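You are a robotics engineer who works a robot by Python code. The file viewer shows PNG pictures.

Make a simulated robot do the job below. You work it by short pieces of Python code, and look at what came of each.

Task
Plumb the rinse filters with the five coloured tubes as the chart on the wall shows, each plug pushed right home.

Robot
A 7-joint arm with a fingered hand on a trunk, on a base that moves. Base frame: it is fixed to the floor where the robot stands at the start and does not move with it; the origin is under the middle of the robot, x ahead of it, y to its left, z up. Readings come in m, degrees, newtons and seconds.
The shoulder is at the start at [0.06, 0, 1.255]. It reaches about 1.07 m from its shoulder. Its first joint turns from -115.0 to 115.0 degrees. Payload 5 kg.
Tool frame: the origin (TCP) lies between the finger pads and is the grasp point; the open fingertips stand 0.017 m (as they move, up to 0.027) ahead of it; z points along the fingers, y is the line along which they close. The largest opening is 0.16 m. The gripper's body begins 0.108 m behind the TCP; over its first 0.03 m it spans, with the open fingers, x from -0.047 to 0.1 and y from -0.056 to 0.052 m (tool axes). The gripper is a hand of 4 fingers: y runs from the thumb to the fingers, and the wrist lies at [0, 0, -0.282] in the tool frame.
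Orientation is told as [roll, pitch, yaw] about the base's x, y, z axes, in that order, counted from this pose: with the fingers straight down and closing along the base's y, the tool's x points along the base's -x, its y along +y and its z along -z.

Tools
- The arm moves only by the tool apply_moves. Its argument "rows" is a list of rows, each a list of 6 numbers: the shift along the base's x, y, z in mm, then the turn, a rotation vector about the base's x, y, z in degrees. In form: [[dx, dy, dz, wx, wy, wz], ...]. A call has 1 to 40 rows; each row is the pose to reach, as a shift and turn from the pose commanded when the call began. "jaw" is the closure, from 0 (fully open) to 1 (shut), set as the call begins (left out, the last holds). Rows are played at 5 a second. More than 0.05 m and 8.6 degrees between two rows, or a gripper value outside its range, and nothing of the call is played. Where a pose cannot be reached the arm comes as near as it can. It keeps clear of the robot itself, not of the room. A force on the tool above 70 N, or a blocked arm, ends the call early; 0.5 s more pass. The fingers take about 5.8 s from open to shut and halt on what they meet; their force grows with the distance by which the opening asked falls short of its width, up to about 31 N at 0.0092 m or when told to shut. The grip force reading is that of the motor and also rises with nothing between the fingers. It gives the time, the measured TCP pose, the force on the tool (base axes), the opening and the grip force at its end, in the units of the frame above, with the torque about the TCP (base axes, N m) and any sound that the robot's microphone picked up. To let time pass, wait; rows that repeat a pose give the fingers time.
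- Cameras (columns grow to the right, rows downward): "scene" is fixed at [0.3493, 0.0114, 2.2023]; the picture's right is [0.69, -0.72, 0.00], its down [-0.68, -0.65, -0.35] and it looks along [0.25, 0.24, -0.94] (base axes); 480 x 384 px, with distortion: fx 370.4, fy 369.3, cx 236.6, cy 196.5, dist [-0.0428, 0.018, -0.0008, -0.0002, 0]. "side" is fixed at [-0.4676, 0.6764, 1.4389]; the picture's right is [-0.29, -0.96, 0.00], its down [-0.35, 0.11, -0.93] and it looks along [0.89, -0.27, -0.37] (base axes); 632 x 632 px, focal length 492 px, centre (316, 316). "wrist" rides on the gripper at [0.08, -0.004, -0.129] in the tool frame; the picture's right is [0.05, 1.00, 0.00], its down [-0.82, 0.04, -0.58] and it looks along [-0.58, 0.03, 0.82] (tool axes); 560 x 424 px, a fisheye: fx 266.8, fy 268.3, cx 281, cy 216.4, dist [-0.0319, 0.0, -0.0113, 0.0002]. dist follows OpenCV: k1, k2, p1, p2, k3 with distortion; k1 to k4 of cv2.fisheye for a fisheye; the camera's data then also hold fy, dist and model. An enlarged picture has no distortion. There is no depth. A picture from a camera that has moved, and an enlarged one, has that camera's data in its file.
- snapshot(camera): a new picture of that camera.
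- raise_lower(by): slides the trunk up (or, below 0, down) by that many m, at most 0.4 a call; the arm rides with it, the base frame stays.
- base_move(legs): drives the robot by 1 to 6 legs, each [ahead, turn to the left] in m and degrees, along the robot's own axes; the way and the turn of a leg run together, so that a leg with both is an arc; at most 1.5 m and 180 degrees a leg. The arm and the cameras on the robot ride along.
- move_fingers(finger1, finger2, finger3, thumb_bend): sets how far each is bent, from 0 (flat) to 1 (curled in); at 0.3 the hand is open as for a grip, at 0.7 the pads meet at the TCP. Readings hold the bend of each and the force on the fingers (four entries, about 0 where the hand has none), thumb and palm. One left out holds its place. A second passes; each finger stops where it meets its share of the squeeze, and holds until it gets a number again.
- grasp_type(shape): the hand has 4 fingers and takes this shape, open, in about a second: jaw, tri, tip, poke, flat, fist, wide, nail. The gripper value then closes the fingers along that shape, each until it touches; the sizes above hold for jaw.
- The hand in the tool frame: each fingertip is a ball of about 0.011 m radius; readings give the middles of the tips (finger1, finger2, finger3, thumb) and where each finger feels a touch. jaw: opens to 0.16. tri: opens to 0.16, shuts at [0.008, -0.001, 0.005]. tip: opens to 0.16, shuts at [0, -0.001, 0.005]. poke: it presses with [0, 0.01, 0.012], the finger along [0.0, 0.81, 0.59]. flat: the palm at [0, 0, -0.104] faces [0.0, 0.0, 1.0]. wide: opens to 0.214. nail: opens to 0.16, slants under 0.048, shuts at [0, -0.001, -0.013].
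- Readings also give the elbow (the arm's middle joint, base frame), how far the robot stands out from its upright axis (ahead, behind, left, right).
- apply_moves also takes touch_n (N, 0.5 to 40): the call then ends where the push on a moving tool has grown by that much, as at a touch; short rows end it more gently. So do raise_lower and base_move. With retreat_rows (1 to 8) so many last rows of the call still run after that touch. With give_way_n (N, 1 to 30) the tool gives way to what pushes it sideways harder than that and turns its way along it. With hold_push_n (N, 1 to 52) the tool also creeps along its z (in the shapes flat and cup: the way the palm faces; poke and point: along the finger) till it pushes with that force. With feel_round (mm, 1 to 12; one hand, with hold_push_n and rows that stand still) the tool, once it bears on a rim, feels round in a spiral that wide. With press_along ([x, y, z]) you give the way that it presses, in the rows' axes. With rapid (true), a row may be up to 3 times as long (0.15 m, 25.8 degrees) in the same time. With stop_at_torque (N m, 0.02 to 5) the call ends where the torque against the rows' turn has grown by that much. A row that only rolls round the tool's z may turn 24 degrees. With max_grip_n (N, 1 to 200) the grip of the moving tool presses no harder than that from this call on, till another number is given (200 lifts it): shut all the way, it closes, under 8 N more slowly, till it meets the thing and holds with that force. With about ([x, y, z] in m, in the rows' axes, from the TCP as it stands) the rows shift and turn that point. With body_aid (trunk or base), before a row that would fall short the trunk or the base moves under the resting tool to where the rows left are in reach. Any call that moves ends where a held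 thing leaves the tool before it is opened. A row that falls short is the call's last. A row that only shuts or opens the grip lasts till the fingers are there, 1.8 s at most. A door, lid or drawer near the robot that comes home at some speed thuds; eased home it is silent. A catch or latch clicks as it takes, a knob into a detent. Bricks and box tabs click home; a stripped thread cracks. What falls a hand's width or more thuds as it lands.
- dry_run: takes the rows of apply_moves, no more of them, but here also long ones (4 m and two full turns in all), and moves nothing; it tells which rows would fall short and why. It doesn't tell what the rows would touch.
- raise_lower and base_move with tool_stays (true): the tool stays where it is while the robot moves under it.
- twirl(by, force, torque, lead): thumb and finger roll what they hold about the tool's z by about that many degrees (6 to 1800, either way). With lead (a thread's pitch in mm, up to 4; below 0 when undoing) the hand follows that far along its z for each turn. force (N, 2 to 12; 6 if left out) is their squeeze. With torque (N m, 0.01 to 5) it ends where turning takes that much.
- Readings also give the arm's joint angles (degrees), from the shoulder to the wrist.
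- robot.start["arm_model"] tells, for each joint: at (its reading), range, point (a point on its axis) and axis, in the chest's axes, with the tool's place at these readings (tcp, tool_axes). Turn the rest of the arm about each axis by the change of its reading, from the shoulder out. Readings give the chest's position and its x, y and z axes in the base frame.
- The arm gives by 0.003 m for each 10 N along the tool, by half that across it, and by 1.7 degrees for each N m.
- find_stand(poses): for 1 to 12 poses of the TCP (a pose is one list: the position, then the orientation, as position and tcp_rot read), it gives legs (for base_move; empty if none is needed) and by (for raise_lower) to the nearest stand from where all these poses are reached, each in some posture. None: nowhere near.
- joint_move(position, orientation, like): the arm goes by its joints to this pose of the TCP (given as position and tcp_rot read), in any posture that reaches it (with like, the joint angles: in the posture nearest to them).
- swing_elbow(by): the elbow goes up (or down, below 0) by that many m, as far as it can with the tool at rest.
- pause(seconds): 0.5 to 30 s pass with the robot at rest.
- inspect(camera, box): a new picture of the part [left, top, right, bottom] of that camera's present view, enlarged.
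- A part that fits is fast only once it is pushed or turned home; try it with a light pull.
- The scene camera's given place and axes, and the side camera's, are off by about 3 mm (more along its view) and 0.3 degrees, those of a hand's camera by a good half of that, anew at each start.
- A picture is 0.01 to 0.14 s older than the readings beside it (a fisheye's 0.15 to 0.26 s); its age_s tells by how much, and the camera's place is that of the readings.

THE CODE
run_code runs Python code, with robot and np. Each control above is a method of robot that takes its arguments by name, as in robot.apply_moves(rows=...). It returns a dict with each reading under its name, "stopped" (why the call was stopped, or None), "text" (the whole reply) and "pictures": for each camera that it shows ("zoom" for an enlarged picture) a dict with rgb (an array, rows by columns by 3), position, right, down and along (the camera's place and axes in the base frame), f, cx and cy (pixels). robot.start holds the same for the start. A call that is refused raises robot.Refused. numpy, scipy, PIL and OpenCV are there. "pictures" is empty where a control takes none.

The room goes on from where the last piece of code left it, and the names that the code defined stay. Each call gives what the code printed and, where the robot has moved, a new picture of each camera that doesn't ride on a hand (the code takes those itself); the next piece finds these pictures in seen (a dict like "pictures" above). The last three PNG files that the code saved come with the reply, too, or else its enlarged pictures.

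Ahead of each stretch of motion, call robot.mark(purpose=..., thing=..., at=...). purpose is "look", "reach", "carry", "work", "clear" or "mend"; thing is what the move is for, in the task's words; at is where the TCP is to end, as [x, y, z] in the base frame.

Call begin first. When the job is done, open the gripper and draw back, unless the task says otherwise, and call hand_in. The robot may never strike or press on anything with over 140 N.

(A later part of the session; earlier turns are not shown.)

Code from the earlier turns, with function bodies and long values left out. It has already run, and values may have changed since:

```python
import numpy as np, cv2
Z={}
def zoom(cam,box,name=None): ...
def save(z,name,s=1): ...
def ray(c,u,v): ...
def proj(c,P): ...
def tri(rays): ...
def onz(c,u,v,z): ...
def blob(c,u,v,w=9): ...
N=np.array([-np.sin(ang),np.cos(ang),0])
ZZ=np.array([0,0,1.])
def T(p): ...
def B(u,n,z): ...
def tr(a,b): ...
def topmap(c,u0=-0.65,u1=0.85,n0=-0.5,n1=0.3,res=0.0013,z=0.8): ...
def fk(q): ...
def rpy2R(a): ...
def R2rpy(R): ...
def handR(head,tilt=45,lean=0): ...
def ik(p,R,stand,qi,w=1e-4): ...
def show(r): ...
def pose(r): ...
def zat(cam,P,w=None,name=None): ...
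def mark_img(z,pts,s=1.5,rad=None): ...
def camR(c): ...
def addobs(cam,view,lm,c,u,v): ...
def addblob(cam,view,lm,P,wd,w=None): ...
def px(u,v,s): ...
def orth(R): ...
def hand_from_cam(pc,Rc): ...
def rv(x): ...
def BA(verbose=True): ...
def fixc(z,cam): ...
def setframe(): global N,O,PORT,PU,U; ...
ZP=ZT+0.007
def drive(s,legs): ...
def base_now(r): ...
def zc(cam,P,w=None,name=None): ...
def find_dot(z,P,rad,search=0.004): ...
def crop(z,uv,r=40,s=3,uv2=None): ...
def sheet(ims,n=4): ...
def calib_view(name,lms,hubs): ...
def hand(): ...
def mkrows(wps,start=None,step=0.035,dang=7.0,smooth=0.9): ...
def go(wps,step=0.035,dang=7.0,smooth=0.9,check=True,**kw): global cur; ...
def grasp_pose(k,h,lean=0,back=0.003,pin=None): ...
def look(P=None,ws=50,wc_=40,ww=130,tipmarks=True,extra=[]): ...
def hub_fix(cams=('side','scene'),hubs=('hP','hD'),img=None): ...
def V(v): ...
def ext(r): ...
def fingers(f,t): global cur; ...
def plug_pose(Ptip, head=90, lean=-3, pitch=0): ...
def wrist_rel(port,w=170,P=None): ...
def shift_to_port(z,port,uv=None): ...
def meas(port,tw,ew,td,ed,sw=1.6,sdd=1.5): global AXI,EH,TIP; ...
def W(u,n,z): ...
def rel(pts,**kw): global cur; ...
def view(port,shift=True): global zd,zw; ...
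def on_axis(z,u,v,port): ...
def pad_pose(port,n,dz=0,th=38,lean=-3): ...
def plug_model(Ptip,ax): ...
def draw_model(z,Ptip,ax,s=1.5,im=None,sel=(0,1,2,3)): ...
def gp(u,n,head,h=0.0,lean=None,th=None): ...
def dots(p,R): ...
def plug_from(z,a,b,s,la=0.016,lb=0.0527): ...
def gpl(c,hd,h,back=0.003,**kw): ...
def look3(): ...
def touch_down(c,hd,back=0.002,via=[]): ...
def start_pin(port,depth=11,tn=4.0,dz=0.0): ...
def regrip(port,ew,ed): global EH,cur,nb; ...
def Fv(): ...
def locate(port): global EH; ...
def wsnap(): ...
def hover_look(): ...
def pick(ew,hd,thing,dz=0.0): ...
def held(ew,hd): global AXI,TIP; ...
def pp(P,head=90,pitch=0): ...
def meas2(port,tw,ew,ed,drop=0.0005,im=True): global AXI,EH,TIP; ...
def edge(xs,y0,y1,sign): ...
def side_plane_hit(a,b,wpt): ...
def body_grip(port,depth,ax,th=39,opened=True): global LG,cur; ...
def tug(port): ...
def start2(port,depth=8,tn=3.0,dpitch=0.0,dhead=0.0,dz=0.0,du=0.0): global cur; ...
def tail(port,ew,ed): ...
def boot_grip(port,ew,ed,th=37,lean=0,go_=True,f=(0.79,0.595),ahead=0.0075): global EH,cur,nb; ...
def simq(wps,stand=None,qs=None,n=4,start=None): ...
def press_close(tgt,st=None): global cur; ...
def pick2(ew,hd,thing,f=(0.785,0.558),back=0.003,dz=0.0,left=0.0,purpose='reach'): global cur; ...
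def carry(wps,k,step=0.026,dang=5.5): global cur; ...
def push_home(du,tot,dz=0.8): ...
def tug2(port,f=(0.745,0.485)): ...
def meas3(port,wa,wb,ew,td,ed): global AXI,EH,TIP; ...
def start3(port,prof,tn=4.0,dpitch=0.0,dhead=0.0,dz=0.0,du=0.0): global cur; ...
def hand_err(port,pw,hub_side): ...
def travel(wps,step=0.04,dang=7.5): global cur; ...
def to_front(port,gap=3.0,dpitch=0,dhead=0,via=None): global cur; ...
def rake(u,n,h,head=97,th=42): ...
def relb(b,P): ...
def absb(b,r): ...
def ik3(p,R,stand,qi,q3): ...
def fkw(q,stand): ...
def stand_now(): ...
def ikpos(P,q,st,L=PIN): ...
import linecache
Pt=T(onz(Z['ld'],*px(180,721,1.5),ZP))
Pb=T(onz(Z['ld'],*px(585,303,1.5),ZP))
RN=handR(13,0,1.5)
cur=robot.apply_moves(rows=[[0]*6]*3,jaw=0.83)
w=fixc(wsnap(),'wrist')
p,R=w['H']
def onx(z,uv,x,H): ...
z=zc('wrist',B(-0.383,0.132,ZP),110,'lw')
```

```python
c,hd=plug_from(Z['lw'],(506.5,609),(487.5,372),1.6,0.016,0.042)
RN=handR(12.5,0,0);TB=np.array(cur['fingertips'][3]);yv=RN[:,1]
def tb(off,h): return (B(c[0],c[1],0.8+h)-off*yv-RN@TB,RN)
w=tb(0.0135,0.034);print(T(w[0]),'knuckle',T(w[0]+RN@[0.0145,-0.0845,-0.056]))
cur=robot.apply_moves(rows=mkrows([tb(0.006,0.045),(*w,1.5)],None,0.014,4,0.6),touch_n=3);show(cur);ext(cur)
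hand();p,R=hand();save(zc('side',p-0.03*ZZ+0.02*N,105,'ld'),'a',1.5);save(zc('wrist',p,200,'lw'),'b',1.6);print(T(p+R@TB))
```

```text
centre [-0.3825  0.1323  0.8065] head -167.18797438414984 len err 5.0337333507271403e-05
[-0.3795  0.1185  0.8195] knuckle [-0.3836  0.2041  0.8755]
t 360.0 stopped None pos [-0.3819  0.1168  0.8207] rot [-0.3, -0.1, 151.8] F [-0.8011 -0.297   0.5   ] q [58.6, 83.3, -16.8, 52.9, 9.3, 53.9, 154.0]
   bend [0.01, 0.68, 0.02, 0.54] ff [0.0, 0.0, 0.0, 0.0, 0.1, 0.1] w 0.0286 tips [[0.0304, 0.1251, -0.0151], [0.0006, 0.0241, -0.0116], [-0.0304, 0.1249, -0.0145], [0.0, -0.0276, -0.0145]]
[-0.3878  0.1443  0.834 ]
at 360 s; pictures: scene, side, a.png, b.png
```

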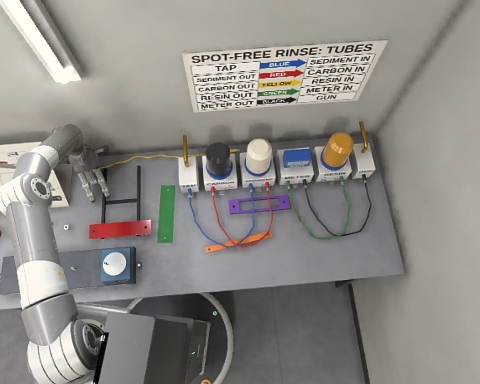

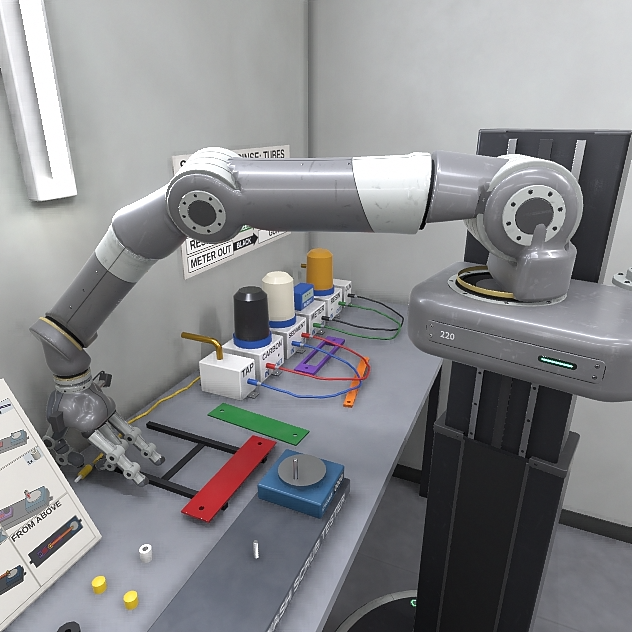

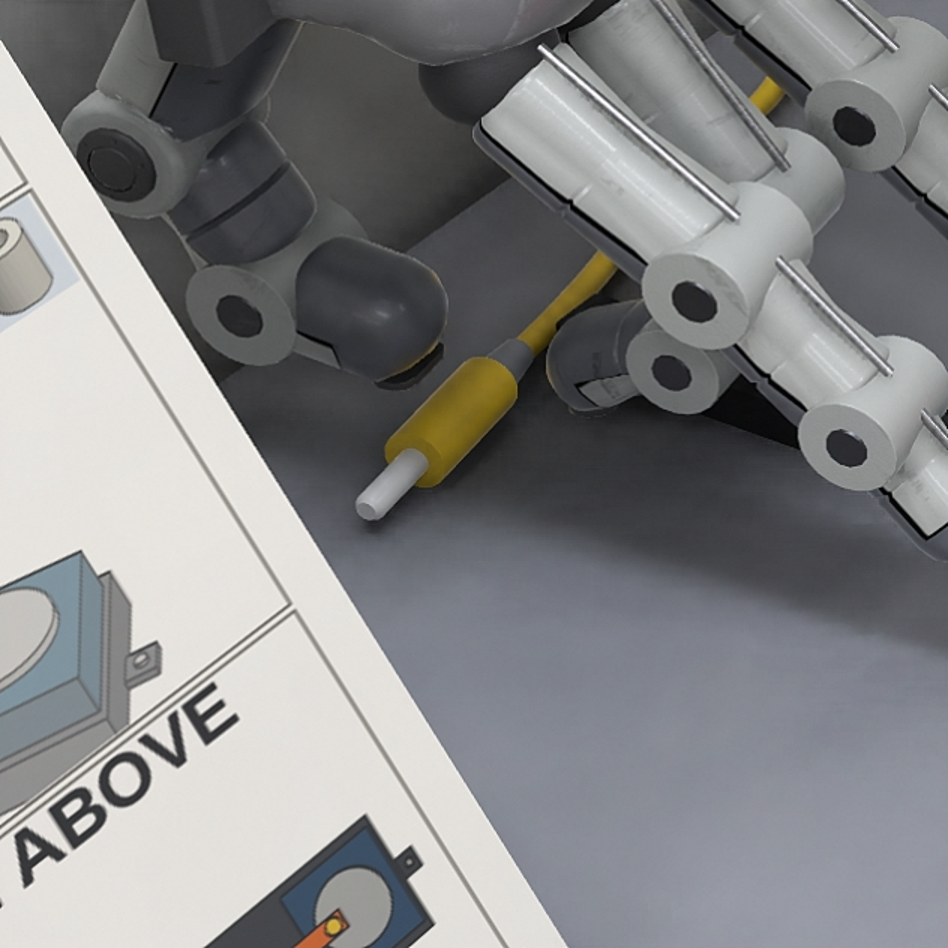

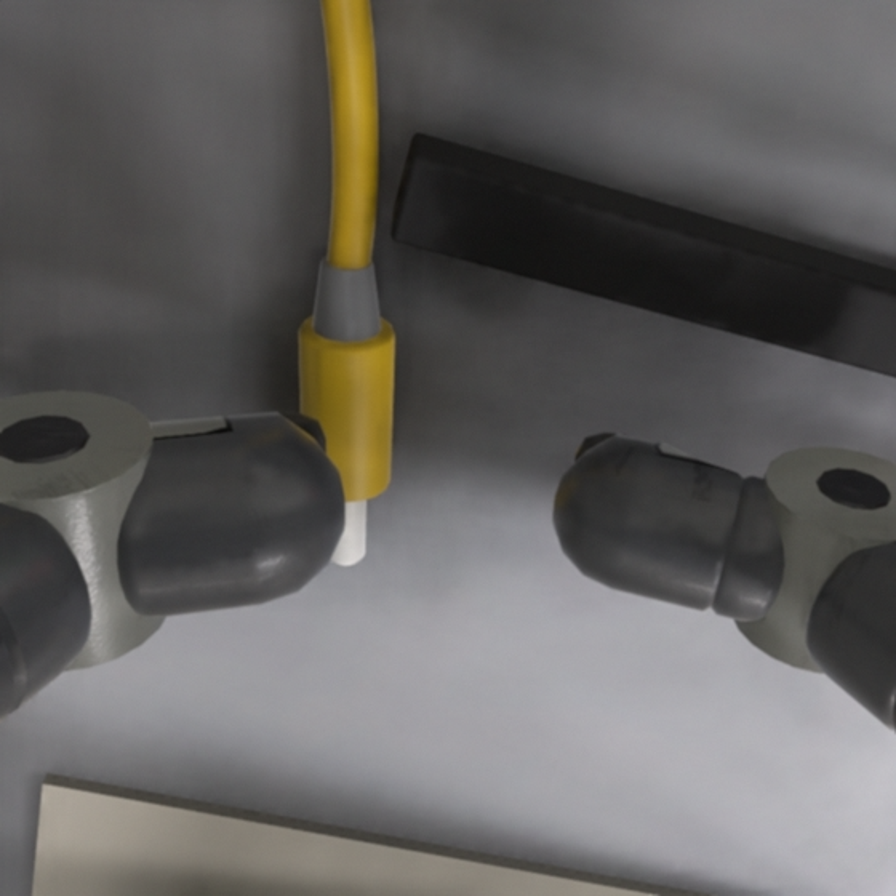

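```python
c,hd=plug_from(Z['lw'],(346,486),(347.5,331),1.6,0.016,0.042)
p,R=Z['lw']['H']
cur=robot.apply_moves(rows=mkrows([tb(0.0158,0.025),tb(0.0158,0.016),(*tb(0.0155,0.0095),1.5)],(p,R),0.005,4,0.5),touch_n=4);show(cur);ext(cur)
hand();p,R=hand();save(zc('side',p+0.02*ZZ,70,'ld'),'a',1.5);save(zc('wrist',p,200,'lw'),'b',1.6);print(T(p+R@TB))
```

```text
centre [-0.3847  0.132   0.8065] head -167.66685670358515 len err 0.0009924190312251002
t 361.7 stopped stopped in row 6: the force on the tool changed by as much as was asked; the commanded pose now lies on the row's line, as far along as the tool got pos [-0.3821  0.1215  0.8092] rot [-0.3, -0.1, 151.8] F [-0.3172  0.519  -0.4   ] q [58.9, 85.4, -17.1, 50.1, 9.4, 54.7, 154.2]
   bend [0.01, 0.68, 0.02, 0.54] ff [0.0, 0.1, 0.0, 0.0, 0.1, 0.1] w 0.0272 tips [[0.0304, 0.1251, -0.0151], [0.0006, 0.0241, -0.0116], [-0.0304, 0.1249, -0.0145], [0.0006, -0.0257, -0.0142]]
   ["stopped in row 6: the force on the tool changed by as much as was asked; the commanded pose now lies on the row's line, as far along as the tool got"]
[-0.3889  0.148   0.8236]
at 362 s; pictures: scene, side, a.png, b.png
```

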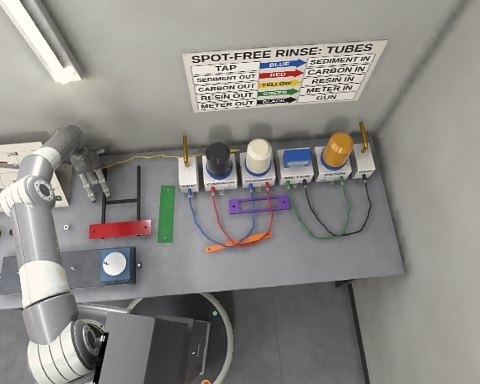

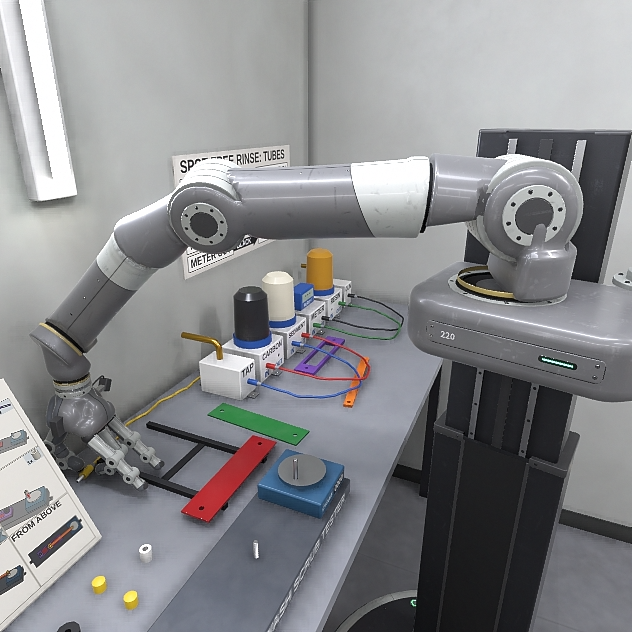

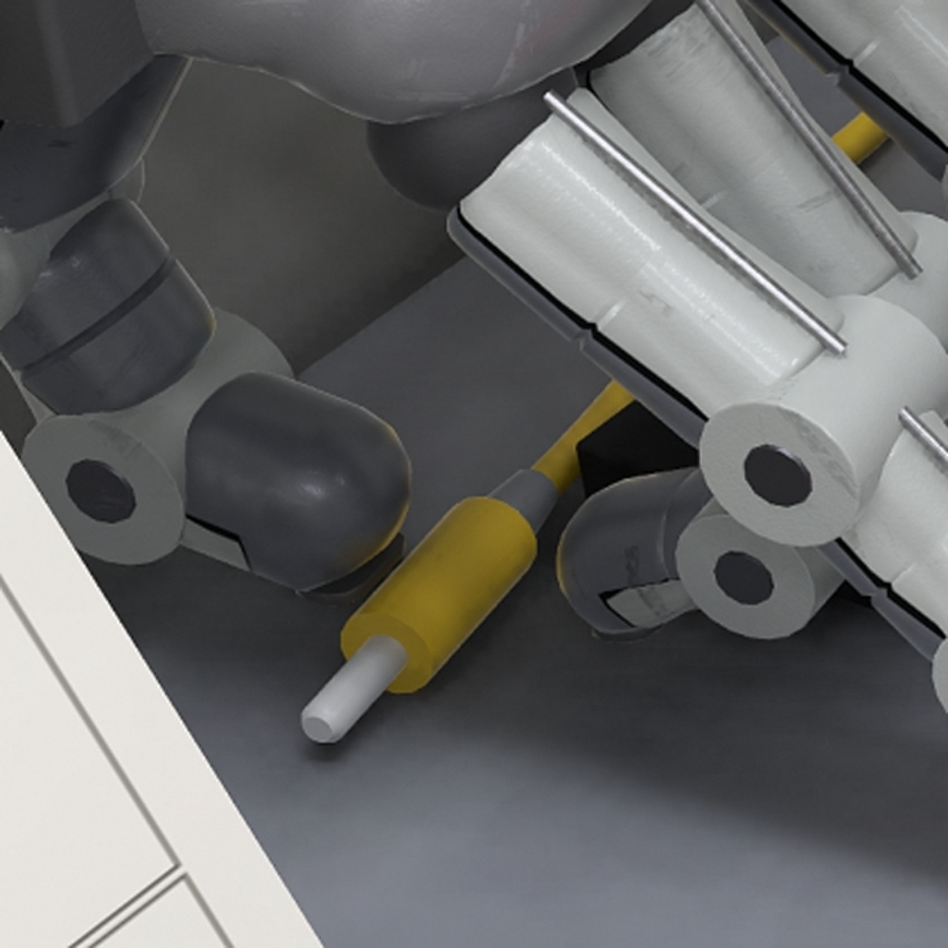

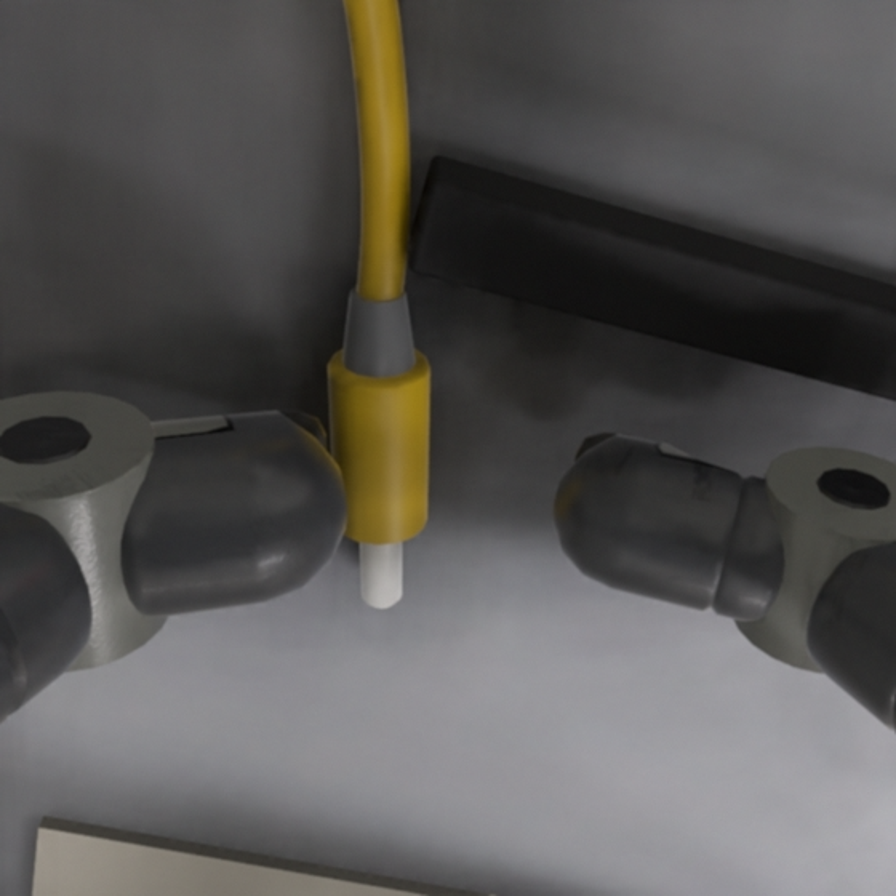

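```python
rel([(0.3,-0.5,-3),(0.7,-1,-7),(1,-1,-10),(1,-1,-12),(1,-1,-13.5)],touch_n=6)
hand();p,R=hand();save(zc('side',p+0.02*ZZ,70,'ld'),'a',1.5);save(zc('wrist',p,200,'lw'),'b',1.6);print(T(p+R@TB))
```

```text
t 363.5 stopped stopped in row 5: the force on the tool changed by as much as was asked; the commanded pose now lies on the row's line, as far along as the tool got pos [-0.3813  0.1212  0.7995] rot [-0.3, -0.1, 151.8] F [-0.1667 -1.335   0.4   ] q [59.1, 87.0, -17.2, 48.5, 9.5, 54.7, 154.3]
   bend [0.01, 0.69, 0.02, 0.54] ff [0.0, 1.3, 0.1, 0.0, 0.3, 0.0] w 0.0274 tips [[0.0304, 0.1251, -0.0151], [0.0006, 0.0241, -0.0116], [-0.0304, 0.1249, -0.0145], [0.0006, -0.0257, -0.0142]]
   ['touch: [-, [0.0008, 0.0191, -0.0008], -, [0.0016, -0.0187, -0.0061]]', "stopped in row 5: the force on the tool changed by as much as was asked; the commanded pose now lies on the row's line, as far along as the tool got"]
[-0.3872  0.1477  0.8117]
at 364 s; pictures: scene, side, a.png, b.png
```

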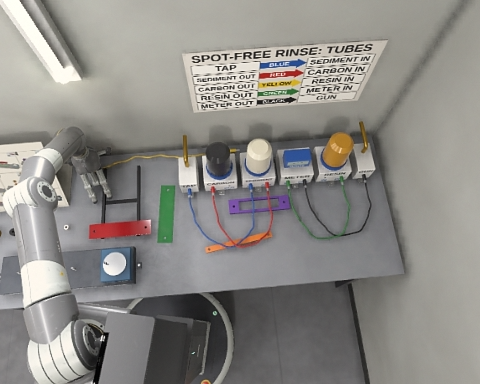

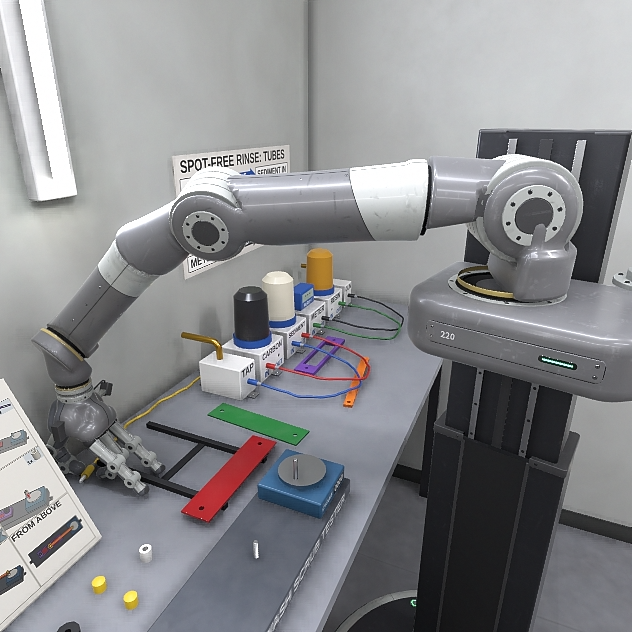

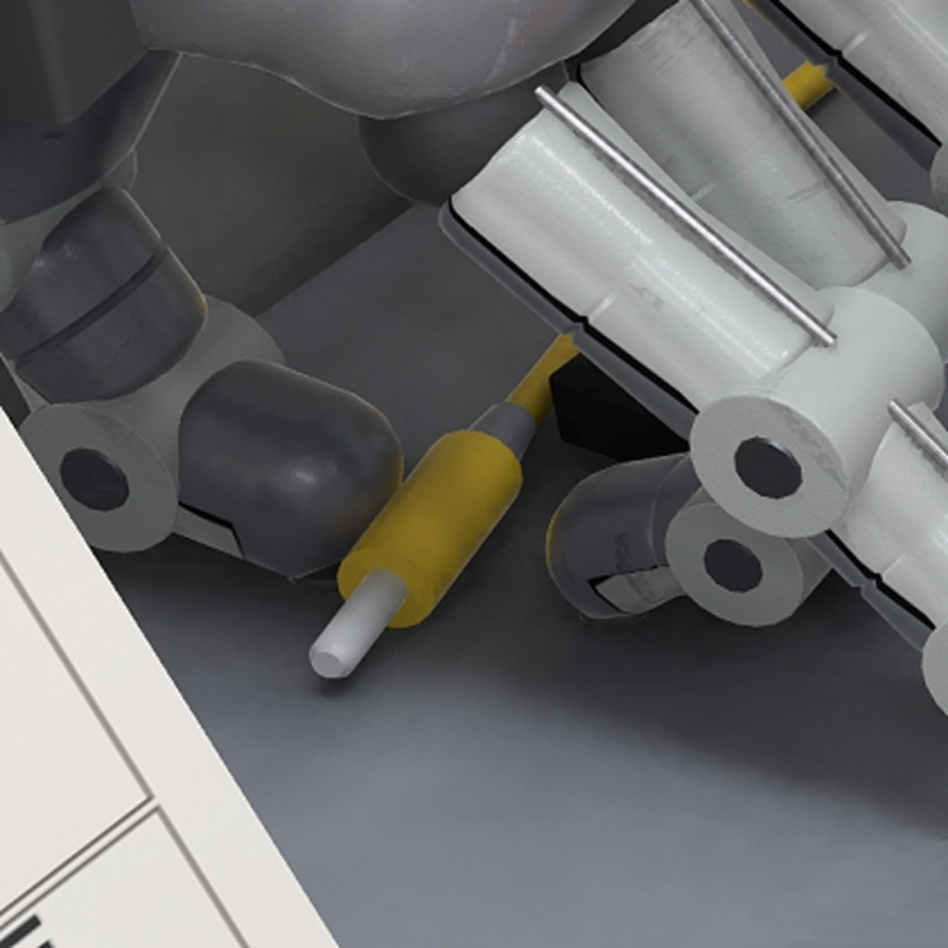

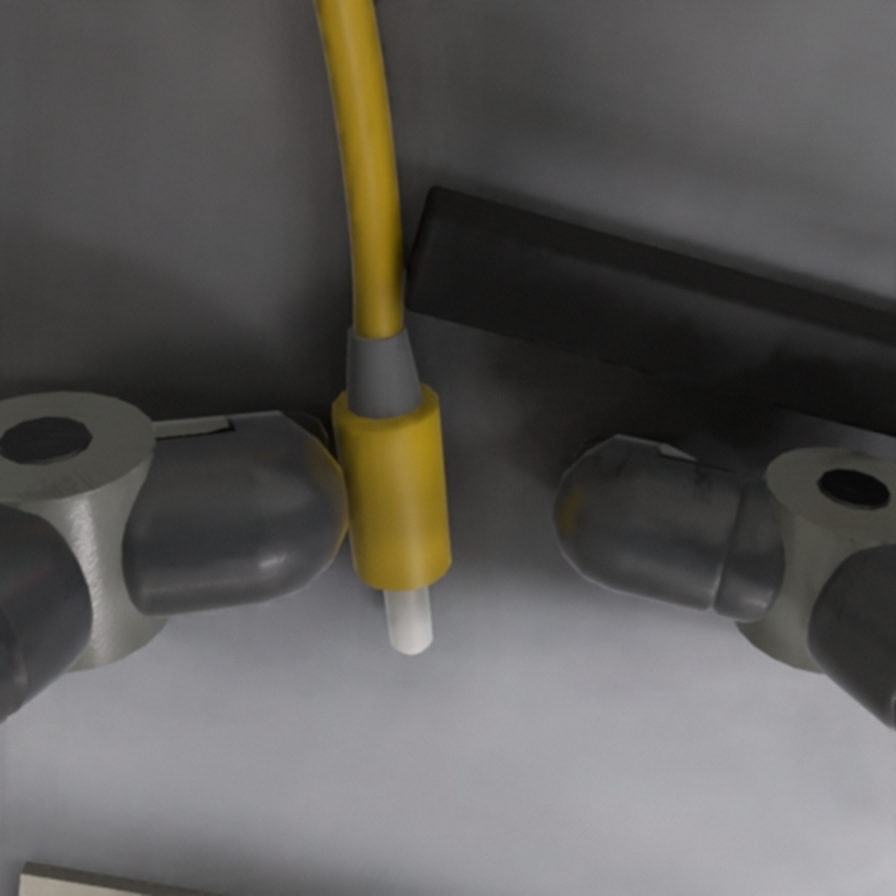

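```python
rel([(0,0,0,0,0,0),(-0.3,1.5,0,0,0,1.5),(-0.5,3.2,0,0,0,3.3),(-0.5,4.8,0,0,0,5),(-0.5,4.8,0,0,0,5),(-0.5,4.8,0,0,0,5)],jaw=1.0,max_grip_n=8,hold_push_n=5)
print(cur['gripper_force'])
hand();p,R=hand();save(zc('side',p+0.02*ZZ,70,'ld'),'a',1.5);save(zc('wrist',p,200,'lw'),'b',1.6);print(T(p+R@TB))
```

```text
t 366.3 stopped None pos [-0.3825  0.1239  0.7993] rot [1.3, -0.2, 156.3] F [-0.5602 -2.8664  7.8   ] q [59.6, 88.8, -17.4, 44.0, 7.0, 59.5, 149.9]
   bend [0.12, 0.75, 0.12, 0.56] ff [3.7, 6.1, 3.8, 0.1, 6.4, 0.0] w 0.0067 tips [[0.0301, 0.1137, -0.0063], [-0.0004, 0.0097, -0.0119], [-0.0303, 0.1129, -0.006], [-0.0004, -0.0218, -0.0136]]
   ['mean force: [-2.56, -1.76, 7.37]', 'touch: [[0.0311, 0.1129, 0.0022], [-0.0016, 0.0024, -0.0101], [-0.03, 0.1135, 0.0021], [0.0013, -0.0112, -0.0109]]']
7.8
[-0.3901  0.1499  0.8127]
at 366 s; pictures: scene, side, a.png, b.png
```

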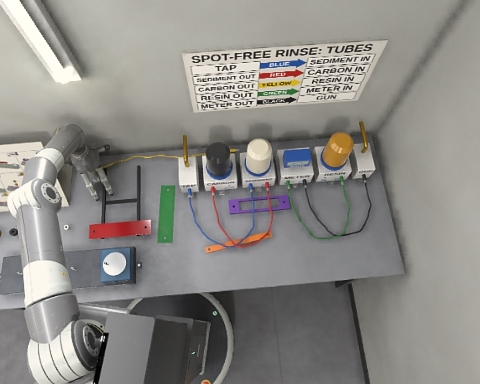

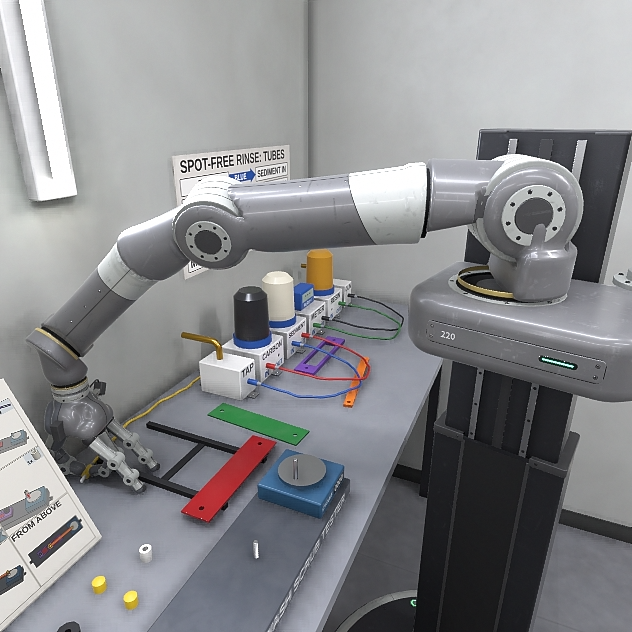

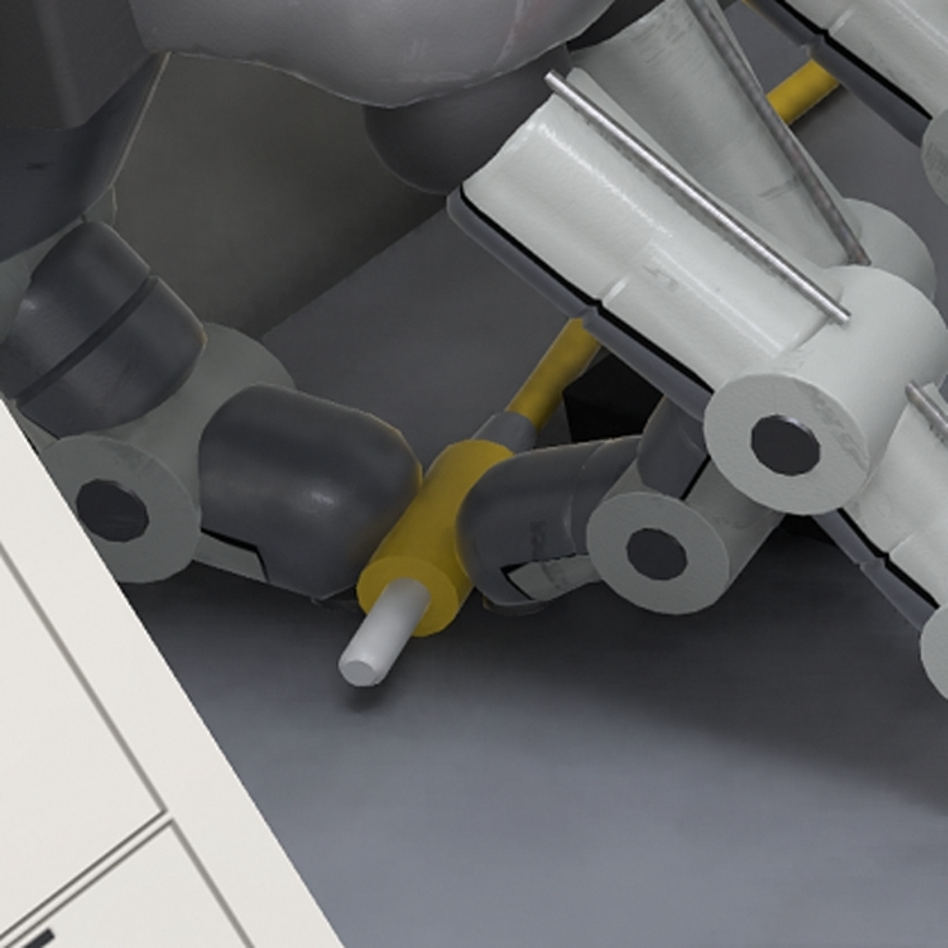

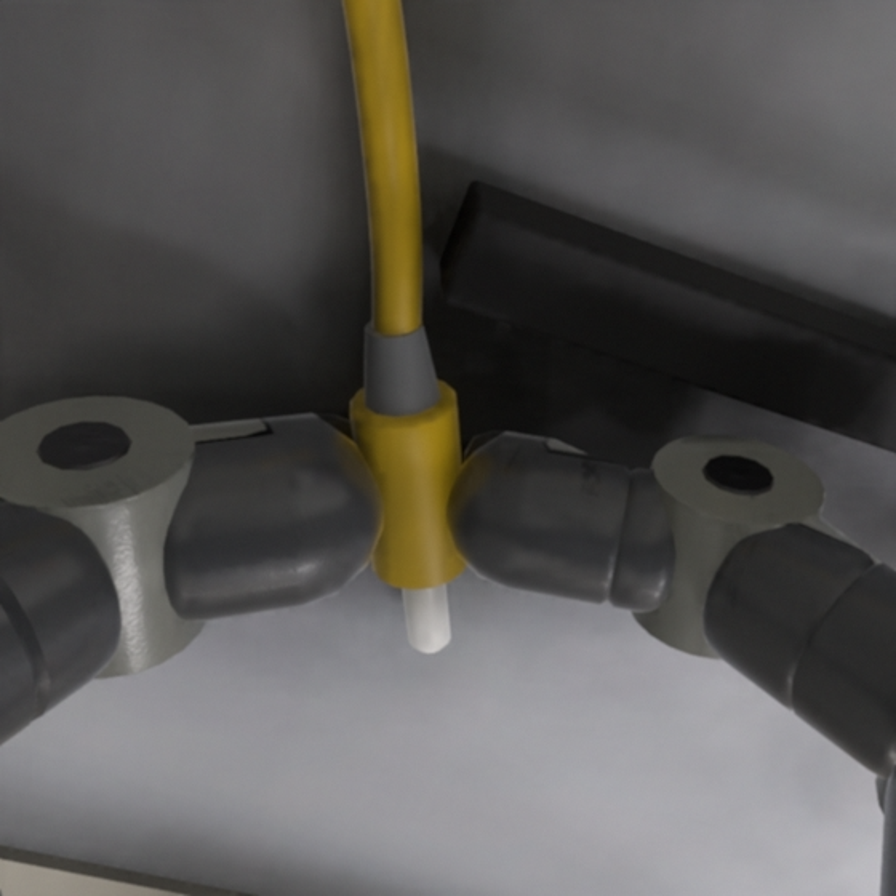

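```python
robot.mark(purpose='carry',thing='yellow tube, out from behind the tap to the front of the table',at=B(0.60,-0.31,0.802).tolist())
g0=Z['lw']
rel([(0,-0.5,4),(0,-1,11),(-0.5,-3,20),(-1,-8,32),(-2,-14,45),(-2,-18,52)],max_grip_n=10)
print(cur['gripper_force'])
hand();p,R=hand();save(zc('side',p+0.02*ZZ,70,'ld'),'a',1.5);save(zc('wrist',p,200,'lw'),'b',1.6)
```

```text
t 368.0 stopped None pos [-0.3851  0.1066  0.8481] rot [-0.3, -0.1, 156.8] F [ 0.8868  0.5035 -0.2   ] q [57.4, 78.1, -16.7, 59.6, 9.6, 52.7, 148.9]
   bend [0.27, 0.75, 0.27, 0.56] ff [0.1, 8.9, 0.0, 0.0, 8.8, 0.0] w 0.0054 tips [[0.0305, 0.094, 0.005], [-0.0004, 0.0097, -0.0119], [-0.0296, 0.0954, 0.0049], [-0.0003, -0.0211, -0.0147]]
   ['touch: [-, [-0.0011, 0.0023, -0.0094], -, [0.0004, -0.0117, -0.0104]]']
10.0
at 368 s; pictures: scene, side, a.png, b.png
```

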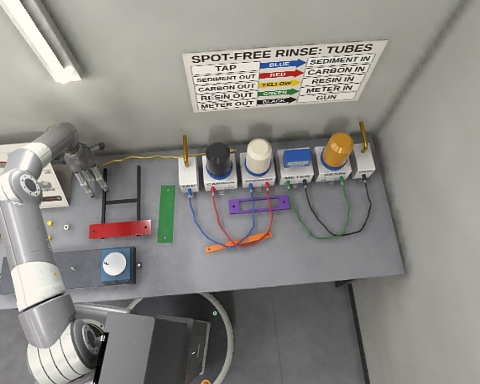

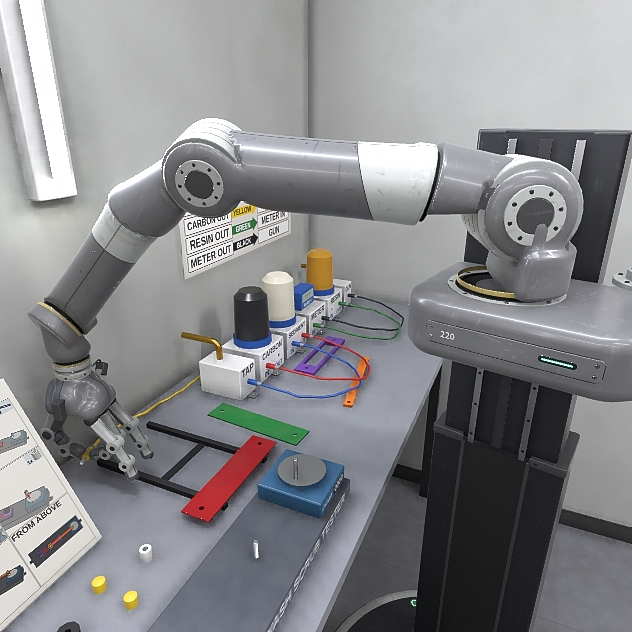

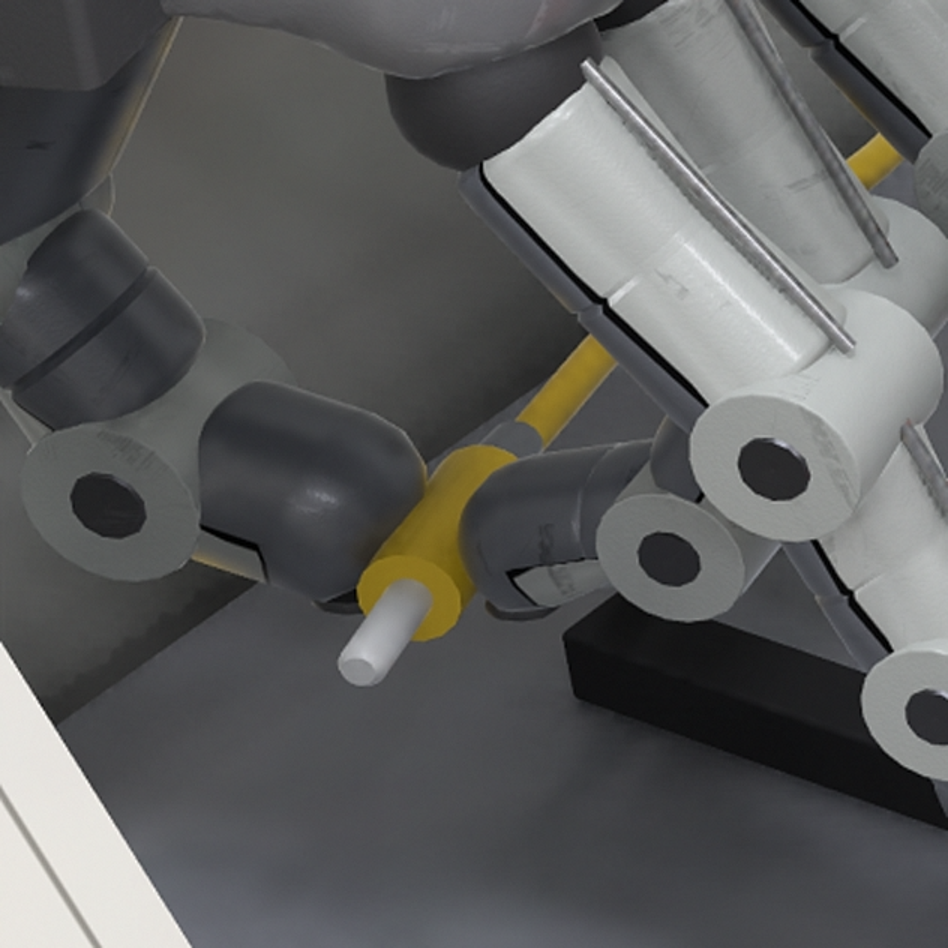

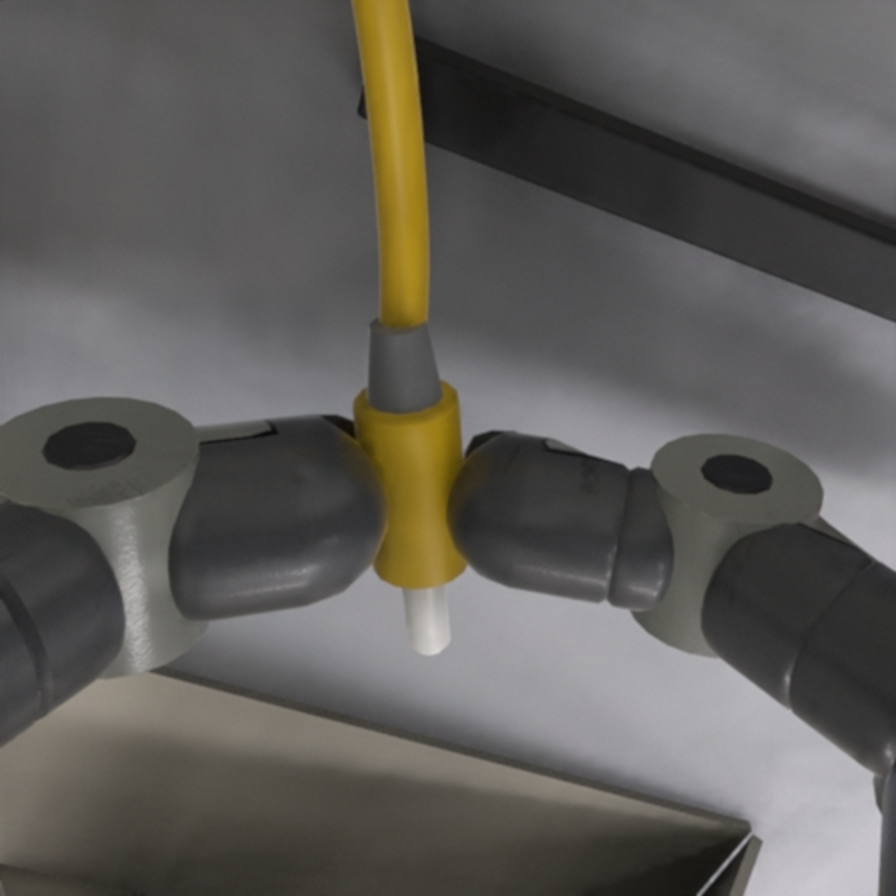

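```python
import time
time.sleep(1.5)
r=robot.snapshot(camera='wrist');print(r['text'][:900]);save(r['pictures']['wrist'],'a',1.6)
st=stand_now();p,R=hand()
def vp(u,n,h,head,th=0,ln=0): return (B(u,n,0.8+h),handR(head,th,ln))
W1=[vp(-0.385,0.075,0.14,20,0,3),vp(-0.385,0.03,0.27,24,-5,8)]
W2=[vp(-0.385,-0.04,0.42,30,-10,16),vp(-0.39,-0.12,0.55,38,-15,24),vp(-0.40,-0.17,0.65,45,-18,30)]
q=np.array(cur['joint angles'])
for w in W1+W2:
    q,e=ik3(*w,st,q,-12);print(q.round(0),round(e,4),T(w[0]+w[1]@[0,0,-0.282]))
rows=mkrows(W1+W2,None,0.03,6,0.7);print(len(rows),robot.dry_run(rows=rows)['text'])
```

```text
taken
[ 58.  61. -12.  79.   6.  45. 150.] 0.0 [-0.38    0.0611  1.2216]
[ 58.  41. -12.  97.  12.  45. 137.] 0.0 [-0.3466  0.0043  1.3482]
[ 60.  17. -12. 111.  14.  52. 123.] 0.0 [-0.3043 -0.0818  1.487 ]
[ 62.  -2. -12. 116.  12.  68. 109.] 0.0 [-0.2643 -0.1624  1.5988]
[ 63. -11. -12. 113.   8.  85. 100.] 0.0 [-0.2436 -0.2032  1.6823]
24 every row is in reach
fingertips at the last pose, as now bent (base frame): [[0.227, 0.582, 1.39], [0.2, 0.641, 1.455], [0.171, 0.569, 1.407], [0.199, 0.667, 1.472]]
at 368 s; pictures: scene, side, a.png
```

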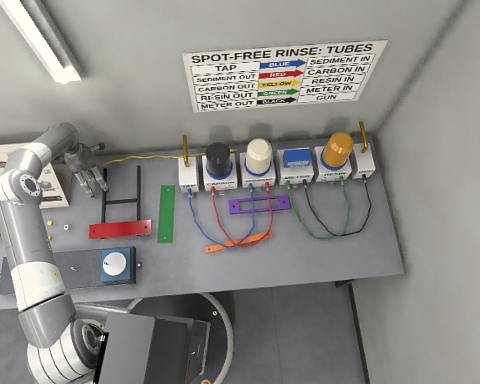

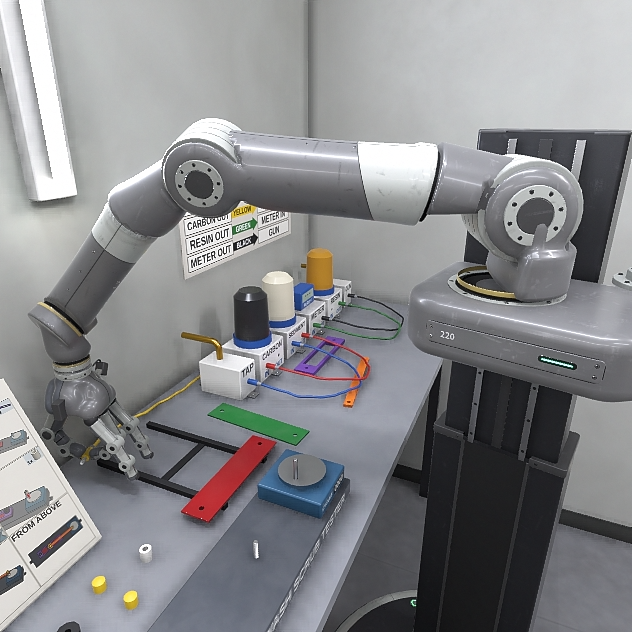

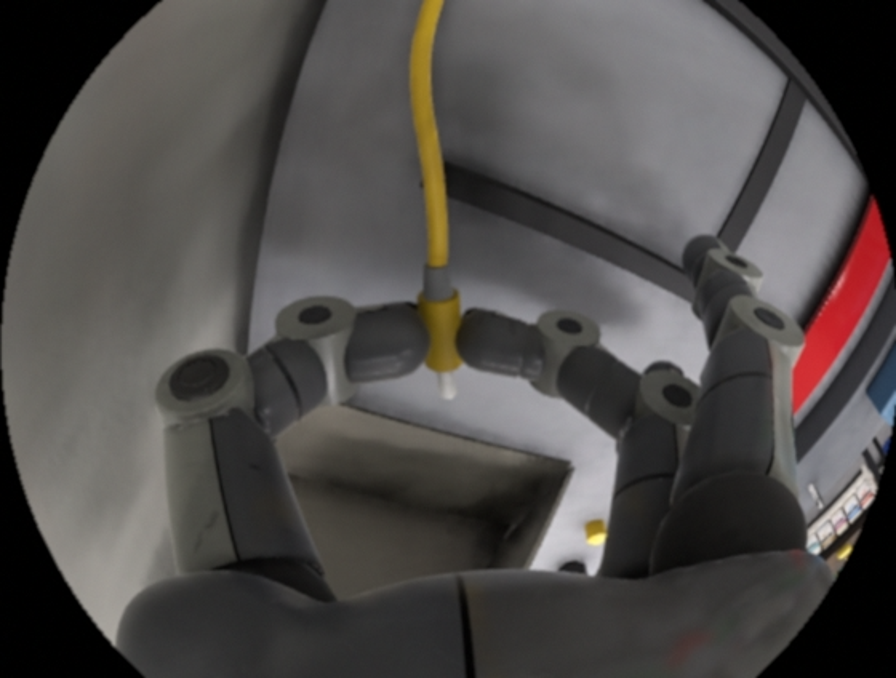

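```python
cur=robot.apply_moves(rows=mkrows(W1,None,0.028,6,0.7));show(cur);ext(cur)
hand();p,R=hand();save(zc('side',p+0.02*ZZ,70,'ld'),'a',1.5);save(zc('wrist',p,200,'lw'),'b',1.6);save(zc('scene',B(-0.1,0.1,0.8),200),'c',2)
```

```text
t 370.4 stopped None pos [-0.3837  0.0308  1.0696] rot [-8.2, -4.9, 164.0] F [ 0.4684 -0.3881 -0.8   ] q [58.3, 40.9, -12.5, 96.7, 12.5, 44.8, 136.5]
   bend [0.27, 0.75, 0.27, 0.56] ff [0.0, 8.8, 0.0, 0.0, 9.0, 0.0] w 0.0054 tips [[0.0305, 0.094, 0.005], [0.0007, 0.009, -0.0124], [-0.0296, 0.0954, 0.0049], [-0.0003, -0.0211, -0.0147]]
   ['touch: [-, [-0.0008, 0.0016, -0.0106], -, [0.0014, -0.0116, -0.0109]]']
at 371 s; pictures: scene, side, a.png, b.png, c.png
```

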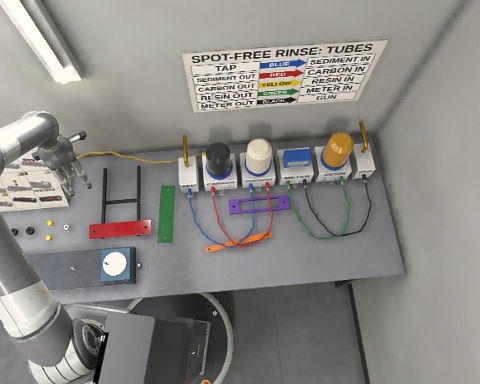

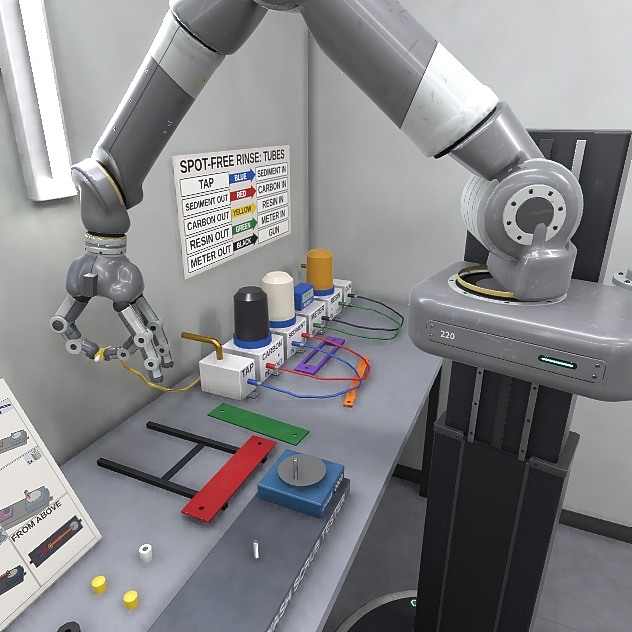

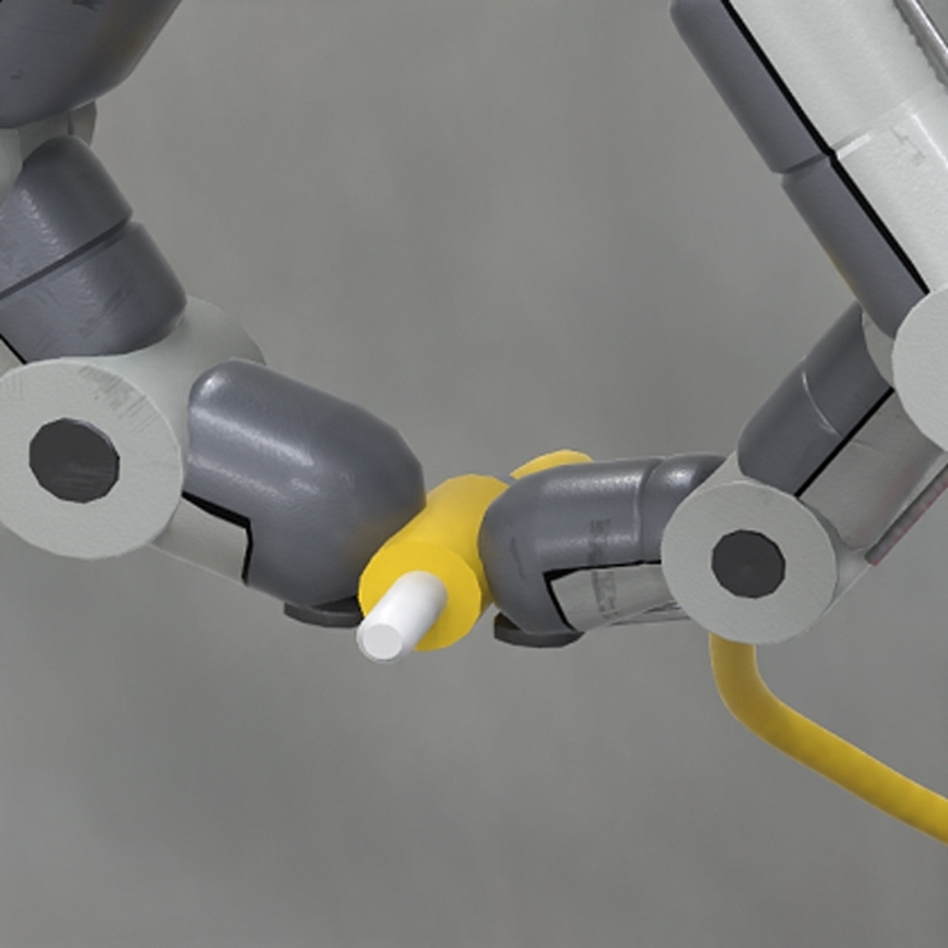

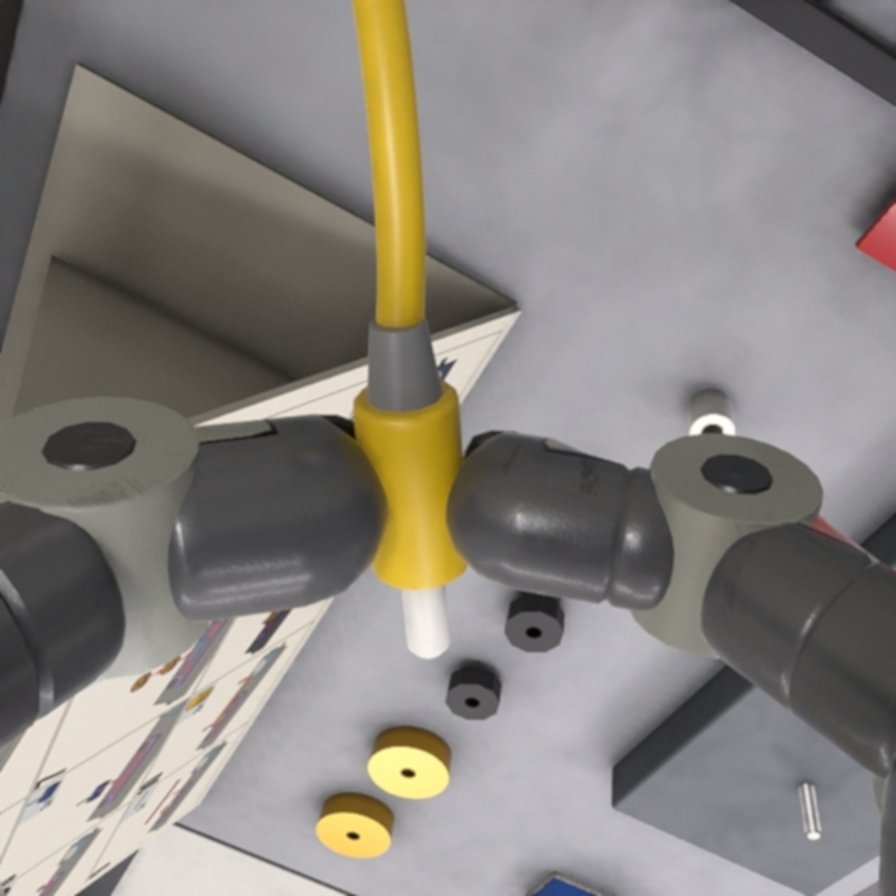

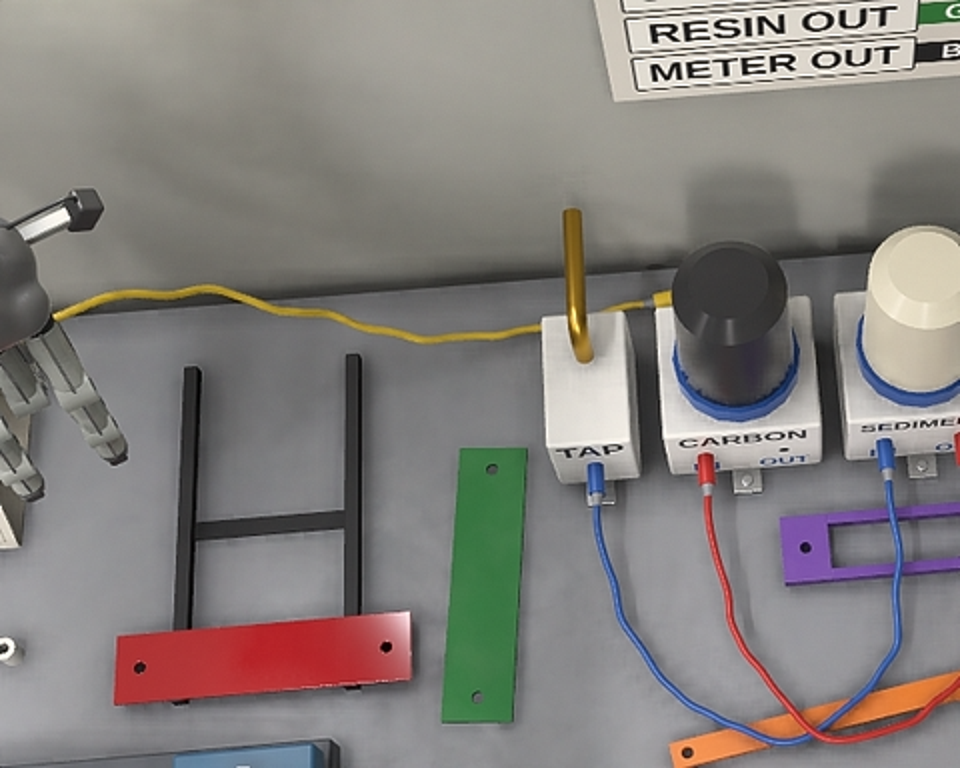

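```python
a=zc('scene',B(0.52,-0.15,0.81),100,'s_r');save(a,'a',2)
b=zc('side',B(0.50,-0.15,0.81),105,'d_r');save(b,'b',1.5)
b0=base_now(cur)
for legs in [[[-0.6,-8]],[[-0.35,8],[-0.25,-20]],[[-0.4,6],[-0.2,-18]]]:
    e=drive(b0,legs)[-1];print(legs,e,[absb(e,relb(b0,P)).round(3) for P in [(-0.40,-0.17),(-0.36,-0.1)]])
```

```text
[[-0.6, -8]] [  0.3951  -0.7373 160.1945] [array([ 0.235, -0.307]), array([ 0.285, -0.243])]
[[-0.35, 8], [-0.25, -20]] [  0.4063  -0.6809 156.1945] [array([ 0.277, -0.24 ]), array([ 0.33, -0.18])]
[[-0.4, 6], [-0.2, -18]] [  0.4059  -0.6862 156.1945] [array([ 0.276, -0.246]), array([ 0.33 , -0.185])]
at 371 s; pictures: a.png, b.png
```

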